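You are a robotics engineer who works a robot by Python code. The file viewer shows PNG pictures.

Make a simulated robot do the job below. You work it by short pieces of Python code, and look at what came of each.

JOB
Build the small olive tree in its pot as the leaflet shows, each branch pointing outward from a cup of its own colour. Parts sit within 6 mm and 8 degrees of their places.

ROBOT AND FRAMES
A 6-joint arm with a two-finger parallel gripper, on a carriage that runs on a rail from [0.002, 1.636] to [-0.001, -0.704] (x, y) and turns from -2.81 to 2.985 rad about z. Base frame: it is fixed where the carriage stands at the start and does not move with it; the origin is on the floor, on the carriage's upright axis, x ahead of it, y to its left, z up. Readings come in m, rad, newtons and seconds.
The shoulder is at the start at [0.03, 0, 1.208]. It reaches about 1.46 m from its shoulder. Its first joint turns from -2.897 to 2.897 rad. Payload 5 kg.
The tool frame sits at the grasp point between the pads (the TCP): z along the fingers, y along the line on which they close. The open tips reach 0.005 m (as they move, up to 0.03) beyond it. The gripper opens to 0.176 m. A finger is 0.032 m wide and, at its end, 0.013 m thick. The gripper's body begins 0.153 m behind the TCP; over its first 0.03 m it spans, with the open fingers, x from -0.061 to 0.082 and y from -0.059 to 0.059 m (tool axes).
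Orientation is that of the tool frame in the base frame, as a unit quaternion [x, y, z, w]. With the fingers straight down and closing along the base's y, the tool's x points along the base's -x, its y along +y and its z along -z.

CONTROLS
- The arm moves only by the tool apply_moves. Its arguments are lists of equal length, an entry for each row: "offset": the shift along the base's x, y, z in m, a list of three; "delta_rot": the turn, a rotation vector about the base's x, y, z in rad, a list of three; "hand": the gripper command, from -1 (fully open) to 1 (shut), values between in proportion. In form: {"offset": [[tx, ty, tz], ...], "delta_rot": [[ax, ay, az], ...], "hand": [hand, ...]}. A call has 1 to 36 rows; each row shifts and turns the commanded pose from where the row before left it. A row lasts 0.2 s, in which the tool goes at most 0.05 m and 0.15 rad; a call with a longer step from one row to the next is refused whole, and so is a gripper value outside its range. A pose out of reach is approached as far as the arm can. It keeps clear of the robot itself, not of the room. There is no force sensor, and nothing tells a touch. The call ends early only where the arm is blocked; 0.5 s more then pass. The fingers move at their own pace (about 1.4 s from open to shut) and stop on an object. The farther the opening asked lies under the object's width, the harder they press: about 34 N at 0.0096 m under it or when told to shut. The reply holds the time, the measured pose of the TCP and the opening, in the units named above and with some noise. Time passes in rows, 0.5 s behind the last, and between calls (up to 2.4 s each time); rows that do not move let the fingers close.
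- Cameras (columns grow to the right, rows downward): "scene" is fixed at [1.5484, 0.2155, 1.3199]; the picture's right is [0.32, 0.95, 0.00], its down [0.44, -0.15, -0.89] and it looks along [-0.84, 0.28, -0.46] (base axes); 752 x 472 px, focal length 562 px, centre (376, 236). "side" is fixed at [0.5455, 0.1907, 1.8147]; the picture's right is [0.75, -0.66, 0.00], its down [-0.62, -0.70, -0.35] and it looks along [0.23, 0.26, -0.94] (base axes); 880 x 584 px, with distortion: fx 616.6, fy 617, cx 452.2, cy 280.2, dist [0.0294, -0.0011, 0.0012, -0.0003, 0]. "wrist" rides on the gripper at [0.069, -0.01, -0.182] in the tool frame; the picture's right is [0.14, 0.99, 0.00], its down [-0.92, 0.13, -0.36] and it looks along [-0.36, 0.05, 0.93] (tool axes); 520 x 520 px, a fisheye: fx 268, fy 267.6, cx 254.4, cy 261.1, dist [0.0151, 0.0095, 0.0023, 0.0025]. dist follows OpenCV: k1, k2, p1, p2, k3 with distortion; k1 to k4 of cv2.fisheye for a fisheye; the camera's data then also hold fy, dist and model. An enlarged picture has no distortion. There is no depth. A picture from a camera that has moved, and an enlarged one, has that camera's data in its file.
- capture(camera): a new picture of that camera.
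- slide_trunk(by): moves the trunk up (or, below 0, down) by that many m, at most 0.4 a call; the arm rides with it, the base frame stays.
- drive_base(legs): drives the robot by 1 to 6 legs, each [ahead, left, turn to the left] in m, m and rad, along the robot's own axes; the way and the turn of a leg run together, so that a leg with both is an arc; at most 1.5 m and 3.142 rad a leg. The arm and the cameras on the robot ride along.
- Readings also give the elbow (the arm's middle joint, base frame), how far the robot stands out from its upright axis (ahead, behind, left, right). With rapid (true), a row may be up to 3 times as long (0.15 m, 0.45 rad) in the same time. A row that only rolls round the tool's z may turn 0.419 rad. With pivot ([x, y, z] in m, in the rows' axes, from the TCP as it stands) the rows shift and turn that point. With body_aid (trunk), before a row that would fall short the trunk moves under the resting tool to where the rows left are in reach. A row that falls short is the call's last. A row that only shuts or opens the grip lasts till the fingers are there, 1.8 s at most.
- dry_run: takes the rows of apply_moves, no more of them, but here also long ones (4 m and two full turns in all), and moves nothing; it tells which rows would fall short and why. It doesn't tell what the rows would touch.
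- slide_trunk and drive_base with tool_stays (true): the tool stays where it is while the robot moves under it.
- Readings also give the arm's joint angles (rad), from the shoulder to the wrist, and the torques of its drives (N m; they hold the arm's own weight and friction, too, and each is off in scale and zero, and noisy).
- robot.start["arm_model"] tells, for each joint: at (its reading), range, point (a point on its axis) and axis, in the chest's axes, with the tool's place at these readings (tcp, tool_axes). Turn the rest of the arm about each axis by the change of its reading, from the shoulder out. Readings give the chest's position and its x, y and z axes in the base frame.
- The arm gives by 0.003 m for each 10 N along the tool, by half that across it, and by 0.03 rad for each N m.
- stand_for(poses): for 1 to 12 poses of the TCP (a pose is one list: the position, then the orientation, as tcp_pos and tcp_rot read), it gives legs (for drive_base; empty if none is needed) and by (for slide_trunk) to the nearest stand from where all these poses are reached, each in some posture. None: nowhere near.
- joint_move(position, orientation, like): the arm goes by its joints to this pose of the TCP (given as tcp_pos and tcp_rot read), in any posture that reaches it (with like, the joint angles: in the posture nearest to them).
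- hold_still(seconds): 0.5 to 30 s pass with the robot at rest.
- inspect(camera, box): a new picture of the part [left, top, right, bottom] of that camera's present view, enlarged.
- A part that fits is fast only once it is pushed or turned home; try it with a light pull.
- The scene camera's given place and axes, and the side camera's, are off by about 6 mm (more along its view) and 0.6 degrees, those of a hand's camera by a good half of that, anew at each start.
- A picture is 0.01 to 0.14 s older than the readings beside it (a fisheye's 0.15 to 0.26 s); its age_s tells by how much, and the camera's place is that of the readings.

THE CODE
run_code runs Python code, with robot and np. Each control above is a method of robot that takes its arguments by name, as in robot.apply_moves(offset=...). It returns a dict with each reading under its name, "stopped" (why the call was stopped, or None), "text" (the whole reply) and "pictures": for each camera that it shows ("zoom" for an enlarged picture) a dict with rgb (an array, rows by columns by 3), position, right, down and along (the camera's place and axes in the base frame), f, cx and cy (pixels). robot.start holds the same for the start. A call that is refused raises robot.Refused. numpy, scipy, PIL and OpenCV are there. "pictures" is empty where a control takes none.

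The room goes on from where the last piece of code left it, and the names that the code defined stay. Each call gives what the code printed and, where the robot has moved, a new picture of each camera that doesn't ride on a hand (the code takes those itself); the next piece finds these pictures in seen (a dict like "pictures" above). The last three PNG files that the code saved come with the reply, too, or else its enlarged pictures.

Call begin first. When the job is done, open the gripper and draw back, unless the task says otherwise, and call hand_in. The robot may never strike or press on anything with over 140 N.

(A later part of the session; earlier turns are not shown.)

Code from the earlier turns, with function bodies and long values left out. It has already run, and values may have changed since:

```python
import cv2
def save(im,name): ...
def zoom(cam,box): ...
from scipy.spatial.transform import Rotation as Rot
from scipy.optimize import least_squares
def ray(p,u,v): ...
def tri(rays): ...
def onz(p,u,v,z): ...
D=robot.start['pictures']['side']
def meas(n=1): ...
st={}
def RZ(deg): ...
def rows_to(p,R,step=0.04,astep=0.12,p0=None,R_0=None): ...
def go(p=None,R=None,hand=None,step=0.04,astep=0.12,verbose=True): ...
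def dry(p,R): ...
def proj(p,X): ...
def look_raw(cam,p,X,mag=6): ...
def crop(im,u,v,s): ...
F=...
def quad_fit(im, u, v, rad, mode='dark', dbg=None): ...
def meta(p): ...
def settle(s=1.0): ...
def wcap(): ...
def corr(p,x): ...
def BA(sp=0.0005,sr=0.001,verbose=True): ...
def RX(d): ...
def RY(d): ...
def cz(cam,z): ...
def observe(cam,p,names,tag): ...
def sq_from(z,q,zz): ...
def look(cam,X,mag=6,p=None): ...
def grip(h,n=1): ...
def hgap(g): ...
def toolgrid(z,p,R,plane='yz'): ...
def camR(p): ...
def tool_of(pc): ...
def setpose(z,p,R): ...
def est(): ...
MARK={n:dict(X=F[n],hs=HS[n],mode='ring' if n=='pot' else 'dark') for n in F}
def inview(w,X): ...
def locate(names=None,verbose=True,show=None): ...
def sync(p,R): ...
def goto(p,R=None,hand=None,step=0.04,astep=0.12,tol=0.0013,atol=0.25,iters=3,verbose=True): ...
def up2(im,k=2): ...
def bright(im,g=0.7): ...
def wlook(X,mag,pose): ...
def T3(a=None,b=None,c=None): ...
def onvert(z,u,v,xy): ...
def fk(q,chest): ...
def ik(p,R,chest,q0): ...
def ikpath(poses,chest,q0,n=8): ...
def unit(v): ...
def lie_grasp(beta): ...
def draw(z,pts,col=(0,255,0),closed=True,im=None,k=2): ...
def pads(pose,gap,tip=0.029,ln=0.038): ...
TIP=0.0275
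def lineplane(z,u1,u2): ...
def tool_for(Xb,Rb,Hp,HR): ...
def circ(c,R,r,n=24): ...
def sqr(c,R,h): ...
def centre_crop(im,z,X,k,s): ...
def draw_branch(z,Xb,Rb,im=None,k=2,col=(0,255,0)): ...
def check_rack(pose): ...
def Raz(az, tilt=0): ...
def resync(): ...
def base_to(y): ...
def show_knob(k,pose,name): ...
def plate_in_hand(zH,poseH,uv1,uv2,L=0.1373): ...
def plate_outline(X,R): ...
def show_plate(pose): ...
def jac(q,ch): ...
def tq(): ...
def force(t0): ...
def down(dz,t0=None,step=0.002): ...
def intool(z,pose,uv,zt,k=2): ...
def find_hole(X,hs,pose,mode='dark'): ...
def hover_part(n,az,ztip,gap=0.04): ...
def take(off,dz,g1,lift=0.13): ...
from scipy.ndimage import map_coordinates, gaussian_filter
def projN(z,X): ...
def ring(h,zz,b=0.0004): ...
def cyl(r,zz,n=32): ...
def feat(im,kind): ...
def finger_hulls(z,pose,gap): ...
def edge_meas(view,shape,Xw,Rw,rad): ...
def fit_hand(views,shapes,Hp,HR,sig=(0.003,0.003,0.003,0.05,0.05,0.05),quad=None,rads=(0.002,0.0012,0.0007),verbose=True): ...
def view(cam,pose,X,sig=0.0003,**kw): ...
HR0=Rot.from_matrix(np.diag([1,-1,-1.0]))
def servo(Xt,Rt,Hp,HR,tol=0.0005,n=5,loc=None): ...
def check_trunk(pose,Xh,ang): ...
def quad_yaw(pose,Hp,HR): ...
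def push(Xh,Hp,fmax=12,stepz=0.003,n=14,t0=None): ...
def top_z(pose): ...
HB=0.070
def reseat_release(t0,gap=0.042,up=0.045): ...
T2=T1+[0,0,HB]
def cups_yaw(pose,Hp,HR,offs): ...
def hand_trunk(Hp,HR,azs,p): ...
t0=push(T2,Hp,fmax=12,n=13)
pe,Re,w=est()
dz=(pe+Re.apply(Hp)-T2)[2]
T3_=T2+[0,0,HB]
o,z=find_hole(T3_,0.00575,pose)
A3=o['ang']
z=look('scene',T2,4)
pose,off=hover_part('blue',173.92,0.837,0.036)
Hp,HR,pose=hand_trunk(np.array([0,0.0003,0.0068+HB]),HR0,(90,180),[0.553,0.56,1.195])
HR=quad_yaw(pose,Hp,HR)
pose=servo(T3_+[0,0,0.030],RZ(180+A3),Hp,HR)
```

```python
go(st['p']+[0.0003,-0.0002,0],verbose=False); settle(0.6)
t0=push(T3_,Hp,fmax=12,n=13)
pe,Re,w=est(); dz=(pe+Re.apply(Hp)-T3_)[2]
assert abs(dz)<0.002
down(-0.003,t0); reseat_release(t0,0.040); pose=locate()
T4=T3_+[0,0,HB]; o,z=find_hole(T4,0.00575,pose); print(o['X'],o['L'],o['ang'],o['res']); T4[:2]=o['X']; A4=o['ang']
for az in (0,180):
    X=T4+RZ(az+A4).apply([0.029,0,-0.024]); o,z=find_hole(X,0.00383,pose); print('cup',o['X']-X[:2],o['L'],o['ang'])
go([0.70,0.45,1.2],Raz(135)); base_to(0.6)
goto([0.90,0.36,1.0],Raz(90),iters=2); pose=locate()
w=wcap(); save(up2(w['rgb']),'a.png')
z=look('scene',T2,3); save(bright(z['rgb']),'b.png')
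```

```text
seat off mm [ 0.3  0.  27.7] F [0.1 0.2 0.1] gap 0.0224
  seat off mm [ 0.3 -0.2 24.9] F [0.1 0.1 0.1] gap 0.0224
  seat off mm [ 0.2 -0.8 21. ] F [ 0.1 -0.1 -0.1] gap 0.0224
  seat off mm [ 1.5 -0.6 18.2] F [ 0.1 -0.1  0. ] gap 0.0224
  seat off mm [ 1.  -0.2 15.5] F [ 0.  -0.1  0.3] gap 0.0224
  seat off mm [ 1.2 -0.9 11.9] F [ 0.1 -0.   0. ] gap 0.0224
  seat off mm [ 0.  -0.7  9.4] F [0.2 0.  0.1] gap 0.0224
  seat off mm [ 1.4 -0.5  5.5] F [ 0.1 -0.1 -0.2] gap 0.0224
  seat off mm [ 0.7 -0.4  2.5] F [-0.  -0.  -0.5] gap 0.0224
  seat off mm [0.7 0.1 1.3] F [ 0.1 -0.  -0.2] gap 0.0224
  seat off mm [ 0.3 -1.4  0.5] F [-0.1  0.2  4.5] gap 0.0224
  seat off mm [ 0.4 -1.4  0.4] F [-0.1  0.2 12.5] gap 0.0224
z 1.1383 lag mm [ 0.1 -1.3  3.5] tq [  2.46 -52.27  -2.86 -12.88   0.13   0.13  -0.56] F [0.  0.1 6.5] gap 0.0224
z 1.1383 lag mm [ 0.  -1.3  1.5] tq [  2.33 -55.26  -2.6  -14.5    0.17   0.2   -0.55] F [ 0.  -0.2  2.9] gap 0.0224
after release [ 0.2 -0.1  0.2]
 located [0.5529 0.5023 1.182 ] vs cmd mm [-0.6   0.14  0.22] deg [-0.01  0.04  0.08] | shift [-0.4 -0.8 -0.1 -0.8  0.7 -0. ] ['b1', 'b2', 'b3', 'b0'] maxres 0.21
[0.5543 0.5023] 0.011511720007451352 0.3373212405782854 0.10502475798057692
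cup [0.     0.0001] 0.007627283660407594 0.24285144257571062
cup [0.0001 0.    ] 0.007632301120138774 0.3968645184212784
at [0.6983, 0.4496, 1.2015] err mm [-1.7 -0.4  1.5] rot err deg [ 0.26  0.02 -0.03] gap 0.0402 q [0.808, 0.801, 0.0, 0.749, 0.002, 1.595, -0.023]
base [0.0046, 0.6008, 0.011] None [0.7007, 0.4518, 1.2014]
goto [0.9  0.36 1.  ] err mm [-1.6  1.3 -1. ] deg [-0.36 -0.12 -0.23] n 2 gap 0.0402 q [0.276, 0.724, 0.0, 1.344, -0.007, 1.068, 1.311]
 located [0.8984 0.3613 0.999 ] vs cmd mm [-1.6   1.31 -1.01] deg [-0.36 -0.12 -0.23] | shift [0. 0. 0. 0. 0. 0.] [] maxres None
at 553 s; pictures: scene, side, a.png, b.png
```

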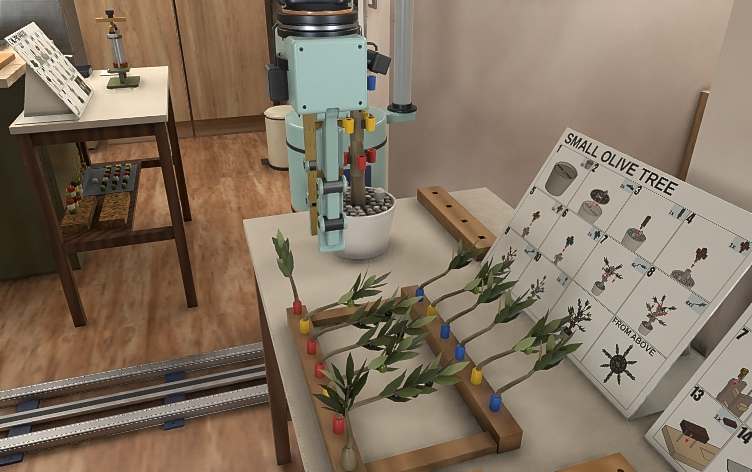

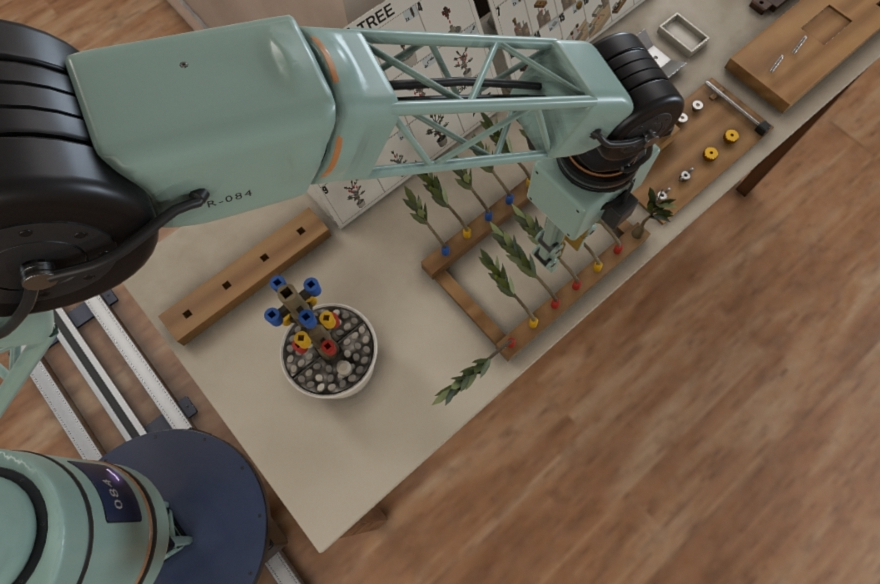

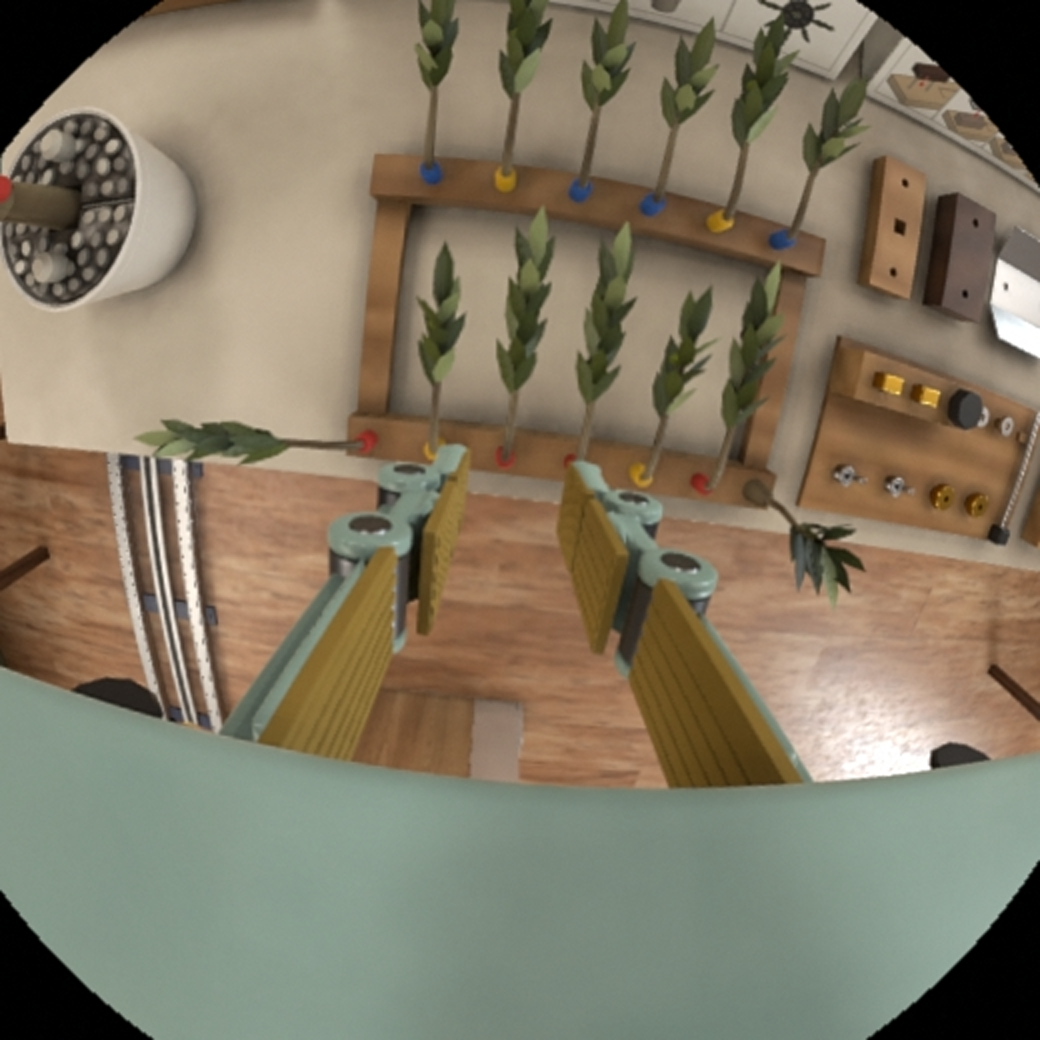

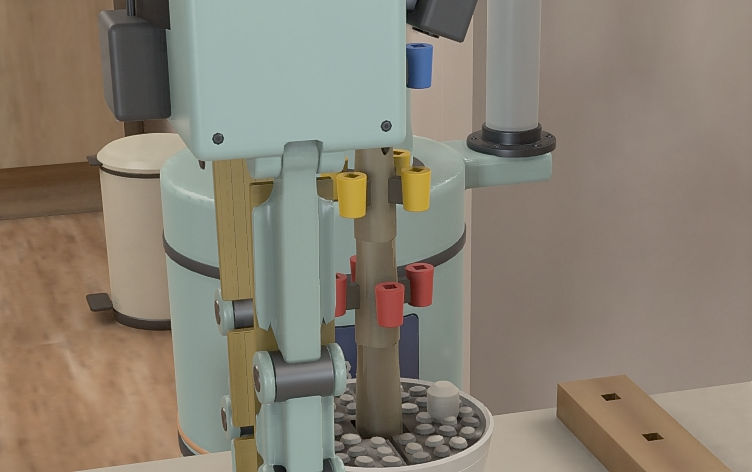

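```python
go([0.80,0.15,1.15])
settle(1)
def collar_shape(kind): return dict(V=np.array(cyl(0.007,0.0003)+cyl(0.007,0.018)+cyl(0.005,0.021)),kind=kind,use=lambda P:P[2]<0.0175)
BPEG=dict(V=np.array(ring(0.0035,0.0,0.0003)+ring(0.0035,-0.0188,0.0003)+ring(0.0024,-0.020,0.0003)),kind='dark',use=lambda P:P[2]<-0.005,cams=('scene',))
RACK={}
guess={'F1':('yel',(534,325)),'F2':('red',(555,305)),'F3':('red',(576,288)),'F4':('yel',(598,269)),'F5':('red',(618,251)),'B0':('blue',(445,253)),'B1':('yel',(467,235)),'B2':('blue',(488,218)),'B3':('blue',(509,201)),'B4':('yel',(530,185)),'B5':('blue',(550,169))}
ID=(np.zeros(3),Rot.identity()); T=[]
for n,(kind,uv) in guess.items():
    X=onz(cz('side',D),*uv,0.793); X[2]=0.7904
    vs=[dict(cam=c,z=look(c,X),pose=ID,gap=0,sig=0.0002,focus=[0,0,0.01],ppm=6000) for c in('scene','side')]
    sh=collar_shape(kind); sh['fingers']=False
    X,Rb,tiles,pl=fit_hand(vs,[sh],X,RZ(90),sig=(0.004,0.004,0.001,0.02,0.02,0.0001),rads=(0.004,0.002,0.001,0.0007),verbose=False)
    RACK[n]=dict(kind=kind,X=X); print(n,kind,X,np.round((RZ(-90)*Rb).as_euler('xyz',degrees=True),1)); T.append(np.vstack([t[150:330,150:330] for t in tiles]))
save(np.hstack(T),'a.png')
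def sideon(X,az=90):
    z=look('scene',X+RZ(az).apply([0.06,0,0.04]),3); rr,zz=np.meshgrid(np.arange(-0.02,0.18,0.00025),np.arange(0.14,-0.01,-0.00025))
    P=X+RZ(az).apply(np.stack([rr.ravel(),0*rr.ravel(),zz.ravel()],1)); uv=projN(z,P).reshape(*rr.shape,2).astype(np.float32)-0.5
    im=bright(cv2.remap(z['rgb'],uv[...,0],uv[...,1],cv2.INTER_CUBIC))
    for a in range(0,im.shape[1],40):
        for b in range(0,im.shape[0],40): cv2.circle(im,(a,b),3 if(a==80 and b==560) else 1,(0,255,255),-1)
    return im
save(np.vstack([np.hstack([sideon(RACK['F5']['X']),sideon(RACK['B4']['X'])]),np.hstack([sideon(RACK['B5']['X']),sideon(RACK['F5']['X']+[0.052,0,0])])]),'b.png')
```

```text
at [0.7974, 0.1491, 1.1457] err mm [-2.6 -0.9 -4.3] rot err deg [-0.   -0.49 -0.32] gap 0.0402 q [0.543, 0.635, 0.0, 1.197, 0.005, 1.302, 1.04]
F1 yel [0.8411 0.3309 0.7882] [1.8 2.  0. ]
F2 red [0.8966 0.3306 0.7907] [0.4 2.1 0. ]
F3 red [0.9457 0.331  0.7884] [1.1 2.  0. ]
F4 yel [1.003  0.3314 0.7875] [-0.2  1.6 -0. ]
F5 red [1.0505 0.3306 0.7889] [1.2 2.3 0. ]
B0 blue [0.8189 0.5305 0.7909] [0.3 2.7 0. ]
B1 yel [0.8709 0.5304 0.7908] [-0.   2.3 -0. ]
B2 blue [0.9228 0.5303 0.791 ] [1.4 1.5 0. ]
B3 blue [0.9739 0.5305 0.7902] [2.  1.2 0. ]
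B4 yel [1.0267 0.5301 0.7907] [-0.1  2.4 -0. ]
B5 blue [1.0786 0.5301 0.7907] [0.2 2.4 0. ]
at 556 s; pictures: scene, side, a.png, b.png
```

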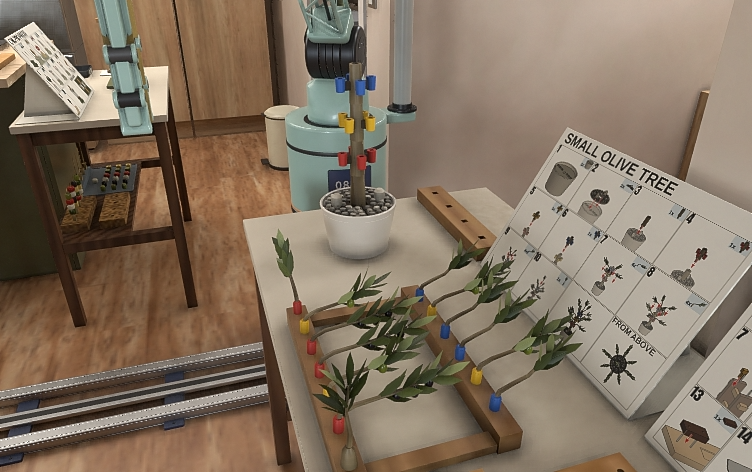

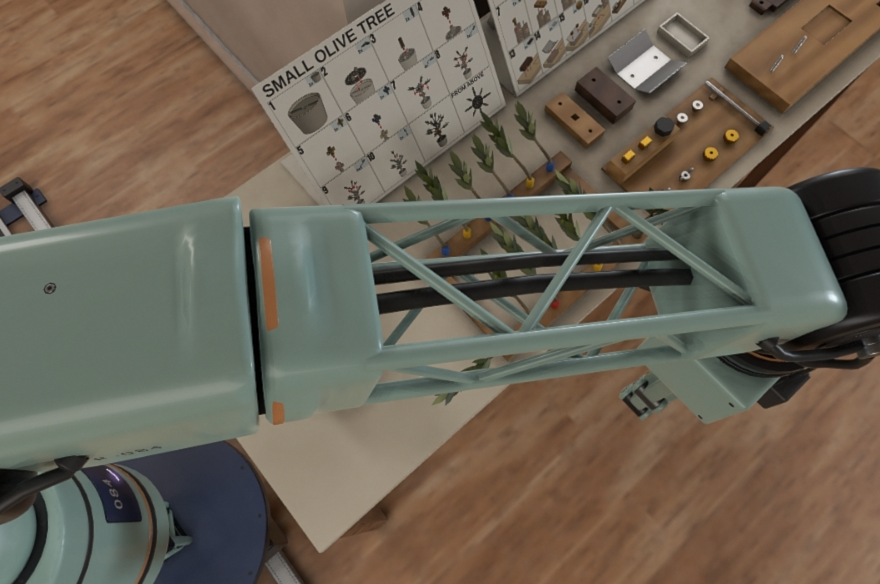

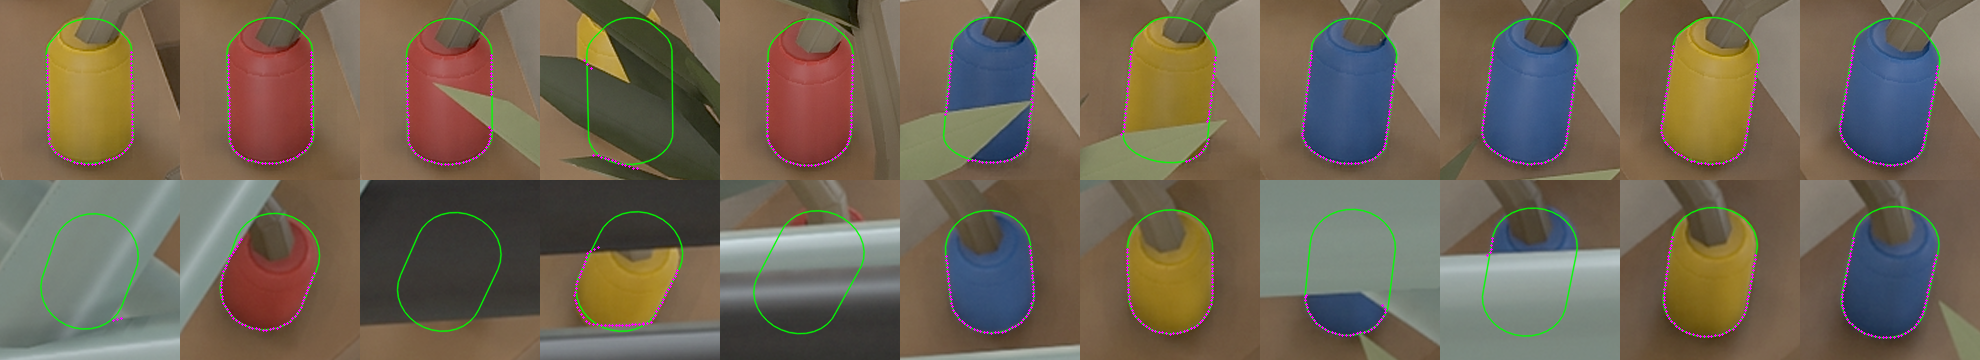

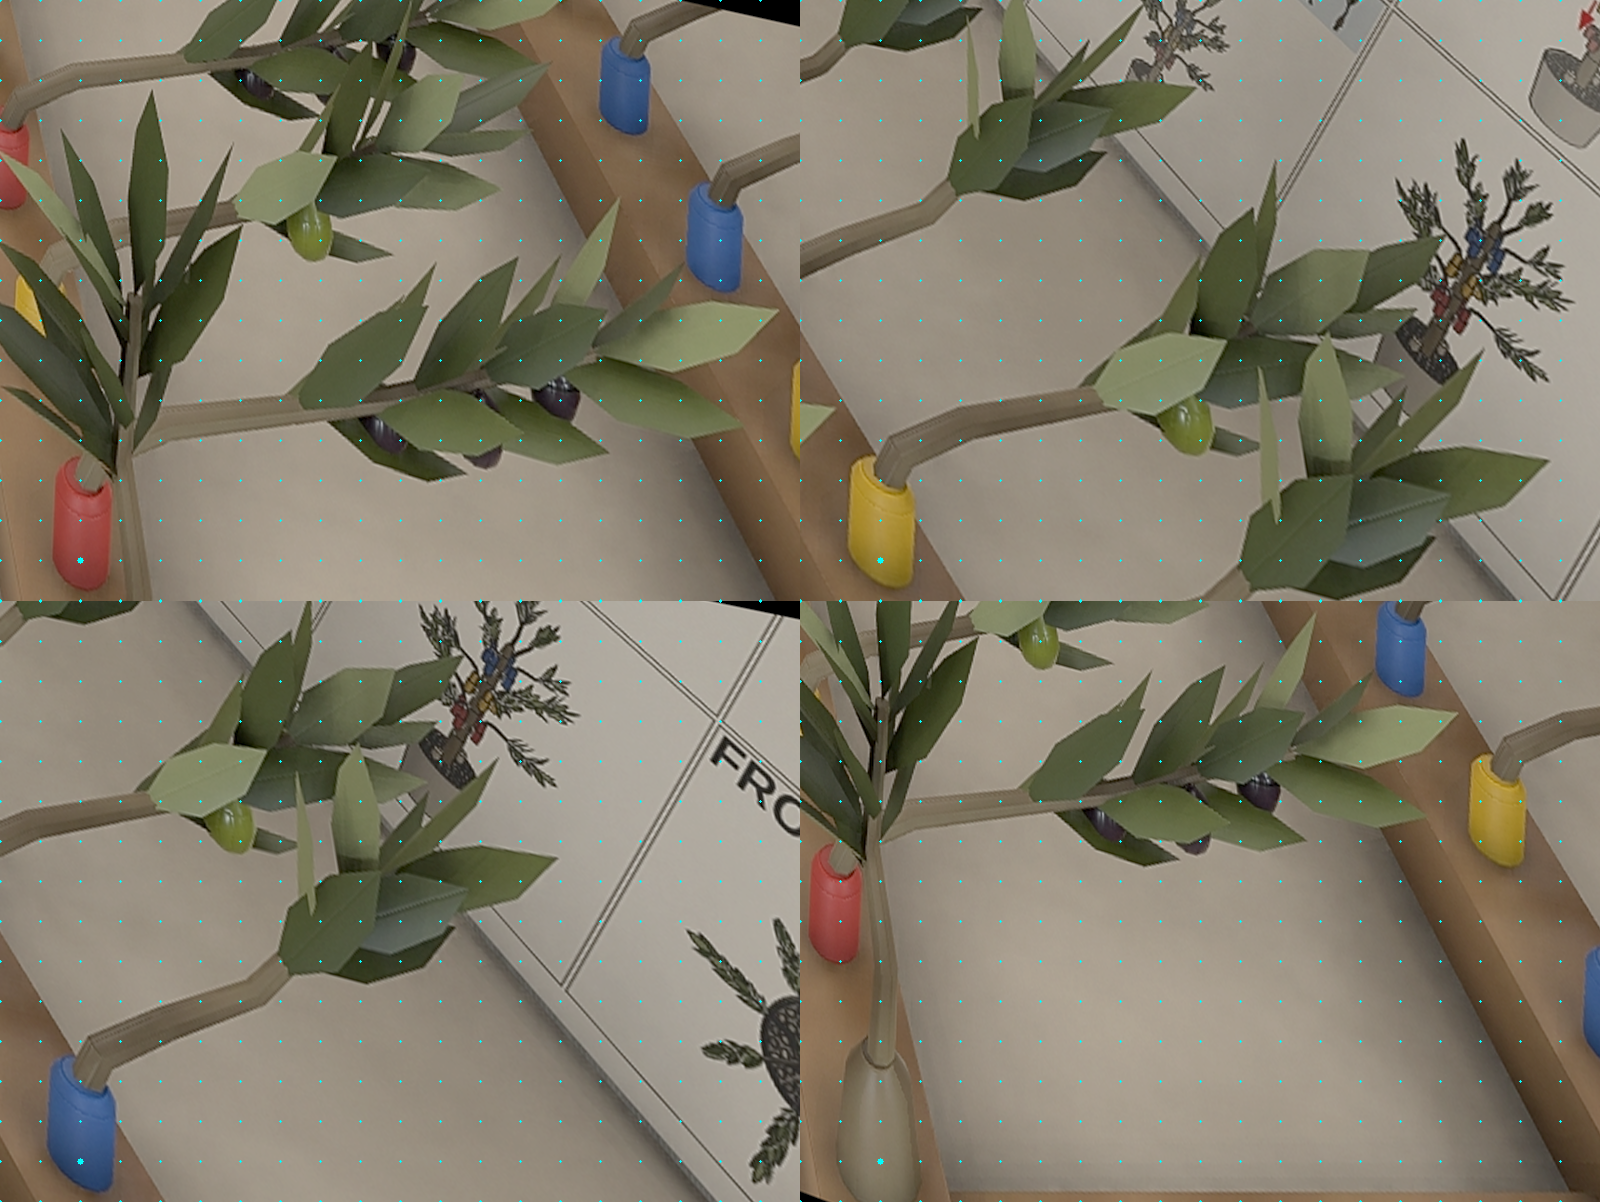

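```python
for n in RACK:
    k=int(n[1]); RACK[n]['X']=np.array([0.7927+0.052*k,0.3305,0.7907]) if n[0]=='F' else np.array([0.8188+0.052*k,0.5303,0.7907]); RACK[n]['az']=90
RACK['F0']=dict(kind='red',X=np.array([0.7926,0.3304,0.7907]),az=180)
go([0.88,0.40,1.08],Raz(90)); base_to(0.72)
def rim_meas(z,c,r,rad,occ=[],N=160,ok=None):
    f=gaussian_filter(np.log(z['rgb'].astype(float).sum(2)+30),0.8); out=[]
    th=np.linspace(0,2*np.pi,N,endpoint=False); U=np.stack([np.cos(th),np.sin(th),0*th],1); P=c+r*U
    uv=projN(z,P); tg=projN(z,P+1e-4*np.cross([0,0,1],U))-uv; rd=projN(z,P+1e-4*U)-uv
    for i in range(N):
        q=uv[i]; n=unit([tg[i,1],-tg[i,0]]); n*=np.sign(n@rd[i]); sc=z['f']/((P[i]-z['position'])@z['along']); R_=max(2.0,rad*sc)
        if not(5<q[0]<f.shape[1]-5 and 5<q[1]<f.shape[0]-5): continue
        if ok is not None and not ok(P[i]): continue
        if any(cv2.pointPolygonTest(h,(float(q[0]),float(q[1])),True)>-R_-1 for h in occ): continue
        ss=np.arange(-R_-1,R_+1.01,0.25); P_=q+ss[:,None]*n; g=np.gradient(map_coordinates(f,[P_[:,1]-0.5,P_[:,0]-0.5],order=1,mode='nearest'))*4
        k=np.argmax(g*(1-0.5*(ss/R_)**2))
        if g[k]<0.03 or k<3 or k>len(ss)-4: continue
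        lo,hi=max(0,k-5),k+6; wv=np.clip(g[lo:hi]-0.6*g[k],0,None); out.append((U[i],n,q+n*(ss[lo:hi]@wv/wv.sum()),sc))
    return [np.array(a) for a in zip(*out)] if len(out)>8 else None
zz=[look('side',F['pot']+[0,0,0.012]),look('scene',F['pot']+[0,0,0.012],5.5)]
x=np.array([0.5534,0.503,0.864,0.0745])
for rad in (0.003,0.0015,0.0008):
    M=[rim_meas(z,x[:3],x[3],rad) for z in zz]
    s=least_squares(lambda x:np.concatenate([((projN(z,x[:3]+x[3]*m[0])-m[2])*m[1]).sum(1)/m[3]/0.00015 for z,m in zip(zz,M)]),x,loss='cauchy',x_scale=0.001); x=s.x; print(x,np.median(np.abs(s.fun))*0.15)
RIM=x.copy()
ims=[]
for z,m in zip(zz,M):
    im=draw(z,circ(x[:3],RZ(0),x[3],100),k=1)
    for q in m[2]: cv2.circle(im,(int(q[0]),int(q[1])),1,(255,0,255),-1)
    ims.append(im[:472])
save(np.hstack(ims),'a.png')
TH=10
Gb=RZ(-90)*Raz(90,TH)            # tool in the branch frame
Gp=np.array([0.0095,0,0.022])-Gb.apply([-0.016,0.0003,TIP])
def grasp_pose(X,Rb): return X+Rb.apply(Gp),Rb*Gb
ch=st['last']['chest position']; print(ch)
for n in ('F0','F2','F5','F4','B0','B4','B5'):
    p,R=grasp_pose(RACK[n]['X'],RZ(RACK[n]['az'])); print(n,np.round(ik(p,R,ch,[0.3,1,0,1.3,0,0.9,1])[0],2))
for lv,azs in((0,(0,90,180,270)),(1,(45,135,225,315)),(2,(0,90,180,270))):
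    for az in azs:
        p,R=grasp_pose(T2+[0,0,0.07*lv-0.024]+RZ(az).apply([0.029,0,0]),RZ(az)); print(lv,az,np.round(ik(p,R,ch,[0.3,0.4,0,2,0,0.7,np.radians(180-az)-0.3])[0],2))
```

```text
at [0.8787, 0.401, 1.0793] err mm [-1.3  1.  -0.7] rot err deg [-0.89  0.08 -0.16] gap 0.0402 q [0.234, 0.634, 0.0, 1.346, -0.017, 1.161, 1.358]
base [0.0014, 0.7182, 0.001] None [0.8784, 0.4021, 1.078]
[0.5534 0.5031 0.8638 0.0737] 0.12796460704604998
[0.5534 0.503  0.8638 0.0738] 0.06229336694562355
[0.5534 0.503  0.8638 0.0738] 0.04995486623010976
[-0.0006, 0.7195, 1.0597]
F0 [ 0.52  0.72  0.    1.78  0.18  0.49 -0.68]
F2 [ 0.33  0.88  0.    1.39 -0.23  0.82  1.39]
F5 [ 0.29  1.14  0.    0.78 -0.18  1.17  1.35]
F4 [ 0.3   1.04  0.    1.03 -0.2   1.03  1.37]
B0 [ 0.13  0.74  0.    1.74 -0.29  0.66  1.67]
B4 [ 0.1   1.01  0.    1.09 -0.2   1.03  1.57]
B5 [ 0.1   1.11  0.    0.85 -0.19  1.16  1.55]
0 0 [ 0.33  0.42  0.    1.91 -0.07  0.97  2.86]
0 90 [ 0.19  0.25  0.    2.21 -0.28  0.67  1.6 ]
0 180 [ 0.49  0.16  0.    2.35  0.18  0.48 -0.64]
0 270 [ 0.57  0.35  0.    2.03  0.2   0.86 -2.27]
1 45 [ 0.22  0.29  0.    1.96 -0.18  1.    2.24]
1 135 [ 0.29  0.07  0.    2.26 -0.13  0.66  0.59]
1 225 [ 0.6   0.17  0.    2.13  0.24  0.82 -1.54]
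1 315 [ 0.46  0.36  0.    1.84  0.06  1.11 -2.85]
2 0 [ 0.33  0.31  0.    1.75 -0.06  1.24  2.84]
2 90 [ 0.19  0.11  0.    2.04 -0.21  0.97  1.5 ]
2 180 [ 0.49  0.    0.    2.17  0.11  0.82 -0.56]
2 270 [ 0.57  0.23  0.    1.87  0.16  1.14 -2.21]
at 562 s; pictures: scene, side, a.png
```

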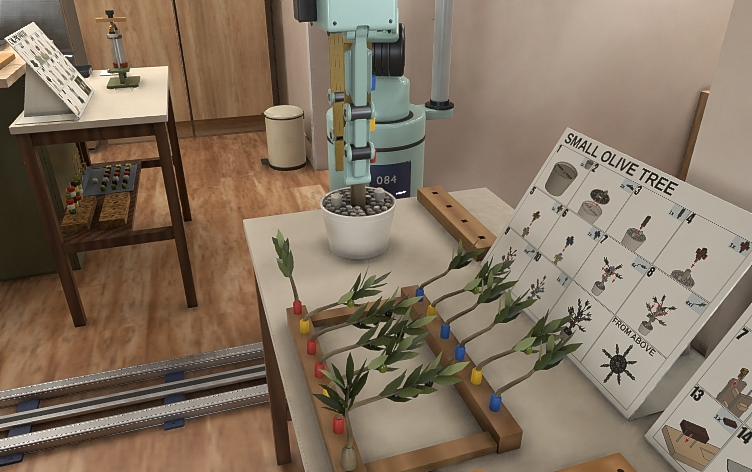

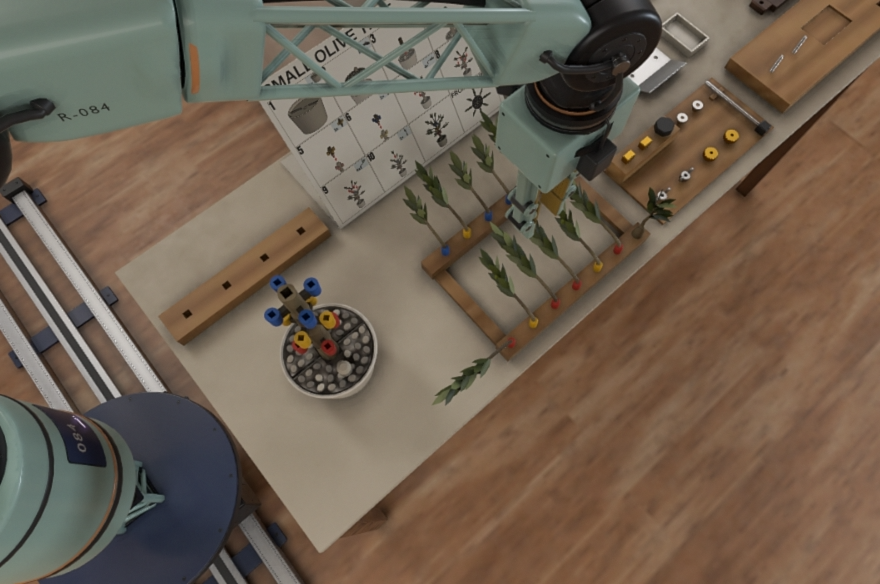

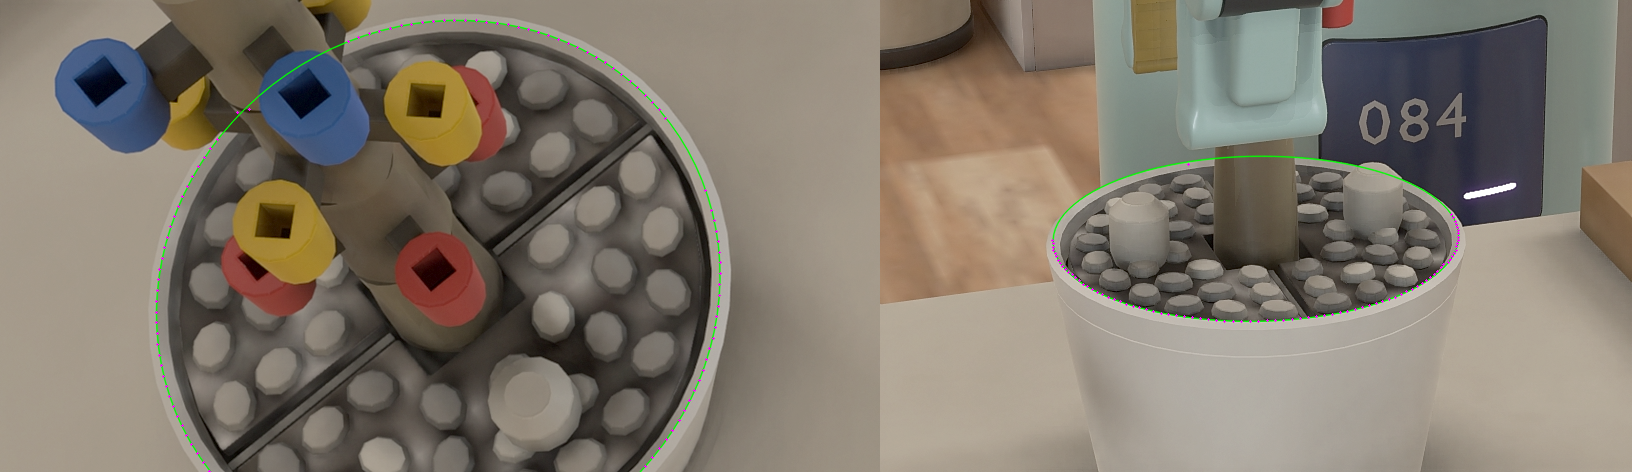

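```python
MARK.pop('rack',None)
def locate(names=None,verbose=True,show=None,rim=True):
    p0,R_0,w=est(); w=setpose(w,p0,R_0); obs=[]; gap=st['last']['finger_gap']
    for n in (names or MARK):
        m=MARK[n]; X=m['X']
        if not inview(w,X): continue
        z=setpose(look_raw('wrist',w,X),p0,R_0); u,v=proj(z,X); dep=(X-z['position'])@z['along']; rad=m['hs']*z['f']/dep
        o=quad_fit(z['rgb'],u,v,rad,m['mode'])
        if o is None or o['res']>0.35 or np.hypot(*(o['c']-[u,v]))>max(rad*0.9,0.004*z['f']/dep): continue
        c,L,a=sq_from(z,o['q'],X[2])
        if abs(L/2/m['hs']-1)>0.08: continue
        obs.append((n,meta(z),o['c']+0.5,X))
    zr_=None
    if rim:
        pts=[P for P in circ(RIM[:3],RZ(0),RIM[3]+0.004,24) if inview(w,P)]
        if len(pts)>=8:
            uv=np.array([proj(w,P) for P in pts]); c=(uv.min(0)+uv.max(0))/2; h=min(130,max(44,(uv.max(0)-uv.min(0)).max()/2*1.12))
            c=np.clip(c,h,520-h); zr_=zoom('wrist',[round(c[0]-h),round(c[1]-h),round(c[0]+h),round(c[1]+h)])
    x=np.zeros(6); M=None
    for rad in ((None,0.002,0.001) if zr_ is not None else (None,)):
        if rad:
            pose=(p0+x[:3],Rot.from_rotvec(x[3:])*R_0); z=setpose(zr_,*pose)
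            occ=[h for h,s in finger_hulls(z,pose,gap)]
            for s_ in(1,-1): occ.append(cv2.convexHull(projN(z,pose[0]+pose[1].apply([[a,s_*b,c] for a in(-0.018,0.018) for b,c in((gap/2,-0.07),(gap/2+0.03,-0.07),(0.028,-0.135),(0.05,-0.135))])).astype(np.float32)))
            occ.append(cv2.convexHull(projN(z,np.array([[RIM[0]+a,RIM[1]+b,c] for a in(-0.016,0.016) for b in(-0.016,0.016) for c in(0.86,min(1.13,z['position'][2]-0.1))])).astype(np.float32)))
            M=rim_meas(z,RIM[:3],RIM[3],rad,occ,ok=lambda P:inview(w,P))
        def res(x):
            p=p0+x[:3]; R=Rot.from_rotvec(x[3:])*R_0; r=[(proj(setpose(z_,p,R),X)-c)/0.3 for n,z_,c,X in obs]
            r=[np.sign(a)*np.sqrt(8*np.log1p(a*a/8)) for a in r]
            if M is not None:
                e=((projN(setpose(zr_,p,R),RIM[:3]+RIM[3]*M[0])-M[2])*M[1]).sum(1)/M[3]/0.0002; r.append(0.5*np.sign(e)*np.sqrt(2*np.log1p(e*e/2)))
            return np.concatenate(r+[x[:3]/0.0006,x[3:]/0.001])
        s=least_squares(res,x,x_scale=0.001); x=s.x
    p=p0+x[:3]; R=Rot.from_rotvec(x[3:])*R_0; nr=0 if M is None else len(M[0])
    st['loc']=dict(n=[o[0] for o in obs],nrim=nr,mres=float(np.abs(s.fun[:2*len(obs)]).max()*0.3) if obs else 0,rimres=float(np.median(np.abs(s.fun[2*len(obs):-6]))*0.4) if nr else 0)
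    if verbose: print(' located',p,'vs cmd mm',np.round((p-st['p'])*1000,2),'deg',np.round(np.degrees((R*st['R'].inv()).as_rotvec()),2),'| shift',np.round(x*1000,1),st['loc']['n'],'res %.2f rim %d %.2f'%(st['loc']['mres'],nr,st['loc']['rimres']))
    if show and M is not None:
        z=setpose(zr_,p,R); im=draw(z,circ(RIM[:3],RZ(0),RIM[3],100))
        for q in M[2]: cv2.circle(im,(int(q[0]*2),int(q[1]*2)),2,(255,0,255),-1)
        save(im,show)
    return p,R
HIGH=1.30
def az_of(R): v=R.apply([1,0,0]); return np.degrees(np.arctan2(v[1],v[0]))%360
def travel(p,az,tilt=TH,high=None):
    # at height, by way of azimuth 180 side (joint 7 range): azimuths run from 0 to 330
    high=high or HIGH; a0=az_of(st['R']); a0=a0-360 if a0>340 else a0; p0=st['p'].copy(); p1=np.array([p[0],p[1],high])
    n=max(1,int(np.ceil(abs(az-a0)/120)))
    for i in range(1,n+1): go(p0+(p1-p0)*i/n,Raz(a0+(az-a0)*i/n,tilt),step=0.035,astep=0.12,verbose=False)
def cup_nom(lv,az): return np.array([0.554,0.5026,0.9908+0.07*lv-0.024])+RZ(az+0.35).apply([0.029,0,0])
def survey(lv,az):
    X=cup_nom(lv,az); Rb=RZ(az+0.35); p,R=grasp_pose(X+Rb.apply([0.012,0,0.025]),Rb)
    grip(hgap(0.036)); pout=p+Rb.apply([0.03,0,0]); travel(pout,az+0.35); go(pout,R,verbose=False); goto(p,R,iters=2,verbose=False)
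    pose=locate(show='c.png'); o,z=find_hole(X,0.00383,pose)
    im=draw(z,sqr(X,Rb,0.00383),(0,255,255))
    if o is not None:
        Xc=np.array([*o['X'],X[2]]); ang=az+((o['ang']-az+45)%90-45); print('cup',lv,az,'off nominal mm',(Xc-X)*1000,'L %.2f ang %.2f res %.2f'%(o['L']*1000,ang,o['res'])); im=draw(z,sqr(Xc,RZ(ang),0.00383),im=im)
    save(im[260:780,260:780],'a.png')
    go(st['p']+Rb.apply([0.03,0,0]),verbose=False); go([st['p'][0],st['p'][1],HIGH],verbose=False)
    return (Xc,ang) if o is not None else None
go([0.78,0.45,HIGH],Raz(90,TH))
CUP=survey(0,180)
```

```text
at [0.7794, 0.45, 1.3005] err mm [-0.6  0.   0.5] rot err deg [ 0.1  -0.17 -0.07] gap 0.0402 q [0.278, 0.415, 0.0, 1.267, -0.168, 1.408, 1.316]
 located [0.4838 0.5026 1.04  ] vs cmd mm [0.8  0.72 1.9 ] deg [-0.07 -0.11 -0.01] | shift [-0.2  0.8  0.4  1.3 -0.2 -0.2] ['b1', 'b2', 'b3', 'b0'] res 0.12 rim 79 0.04
cup 0 180 off nominal mm [-0.0828 -0.0253  0.    ] L 7.62 ang 180.27 res 0.10
at 575 s; pictures: scene, side, c.png, a.png
```

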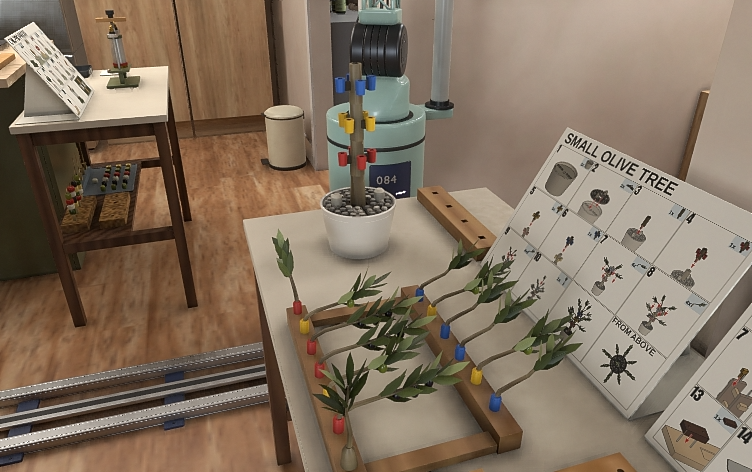

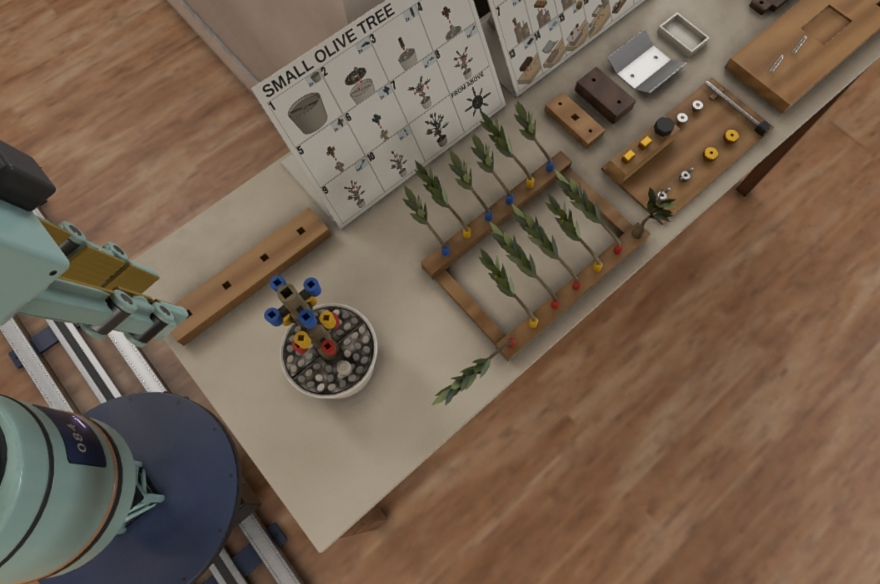

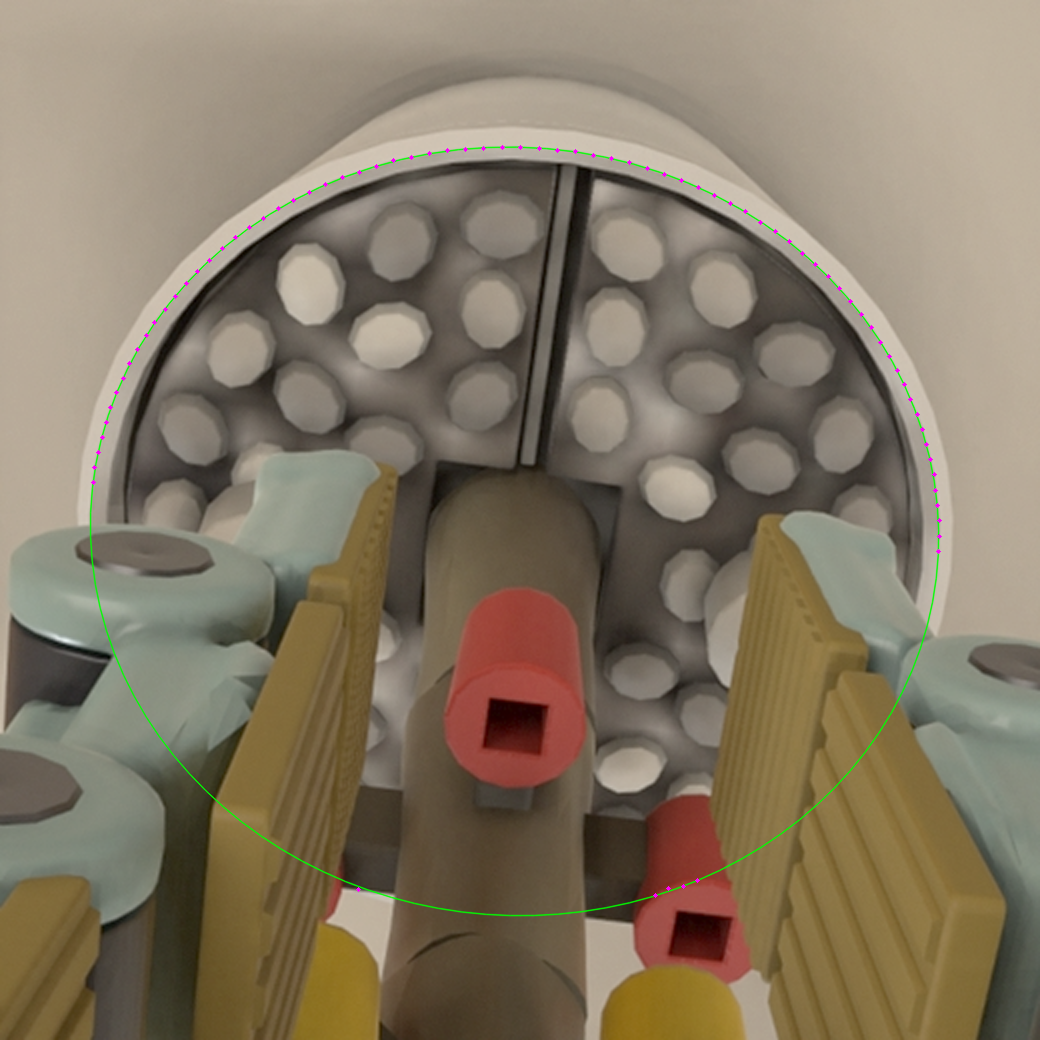

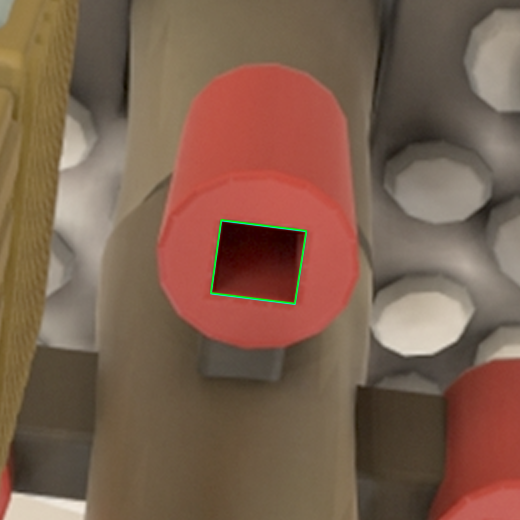

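```python
STEM={'red':[(0.004,0.0265),(0.0196,0.034),(0.05,0.0385)],'yel':[(0.004,0.0265),(0.02,0.0355),(0.052,0.043)],'blue':[(0.004,0.0265),(0.02,0.036),(0.043,0.0435)]}
def stem_t(z,X,Rb,kind):
    rs=np.arange(0.022,0.0425,0.001); ts=np.arange(-0.007,0.00701,0.0001); zs=np.interp(rs,*np.array(STEM[kind]).T); f=feat(z['rgb'],'dark'); out=[]
    for r_,z_ in zip(rs,zs):
        uv=projN(z,X+Rb.apply(np.stack([r_+0*ts,ts,z_+0*ts],1))); g=np.gradient(map_coordinates(f,[uv[:,1]-0.5,uv[:,0]-0.5],order=1))
        best=max(((min(g[i],-g[j])+0.3*(g[i]-g[j]),i,j) for i in range(len(ts)) for j in range(i+45,min(i+68,len(ts)))))
        out.append((r_,(ts[best[1]]+ts[best[2]])/2,ts[best[2]]-ts[best[1]],z_))
    out=np.array(out); s=least_squares(lambda x:(x[0]+x[1]*(out[:,0]-0.027)-out[:,1])/0.0001,[np.median(out[:,1]),0],loss='cauchy')
    return s.x[0],np.degrees(s.x[1]),np.median(out[:,2]),np.median(np.abs(s.fun))*0.1,out
def hover_branch(n):
    b=RACK[n]; Rb=RZ(b['az'])*RY(2.2); X=b['X']+RZ(b['az']).apply([0.0003,0,0]); p,R=grasp_pose(X,Rb)
    grip(hgap(0.022)); mid=np.array([min(p[0],0.80),p[1]+0.02,HIGH]); travel(mid,b['az']); go([p[0],p[1],1.0],R,verbose=False)
    goto(p+[0,0,0.025],R,iters=3,verbose=False); pose=locate(); z=wlook(X+Rb.apply([0.025,0,0.035]),5,pose)
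    t,yaw,wd,rs,out=stem_t(z,X,Rb,b['kind']); print('stem t %.2f mm yaw %.2f width %.2f res %.2f'%(t*1000,yaw,wd*1000,rs))
    im=draw(z,circ(X+Rb.apply([0,0,0.018]),Rb,0.007))
    for s_ in(1,-1): im=draw(z,[X+Rb.apply([o[0],o[1]+s_*o[2]/2,o[3]]) for o in out],(255,0,255),False,im)
    save(im,'a.png')
    return dict(n=n,X=X,Rb=Rb,pose=pose,t=t,yaw=yaw,ok=(rs<0.15 and abs(t)<0.0045 and 0.0048<wd<0.0068 and abs(yaw)<8))
HV=hover_branch('F0')
```

```text
located [0.7613 0.3302 0.8597] vs cmd mm [ 0.83  0.08 -1.08] deg [-0.44 -0.2  -0.47] | shift [0. 0. 0. 0. 0. 0.] [] res 0.00 rim 0 0.00
stem t 0.11 mm yaw -0.35 width 5.20 res 0.03
at 586 s; pictures: scene, side, a.png
```

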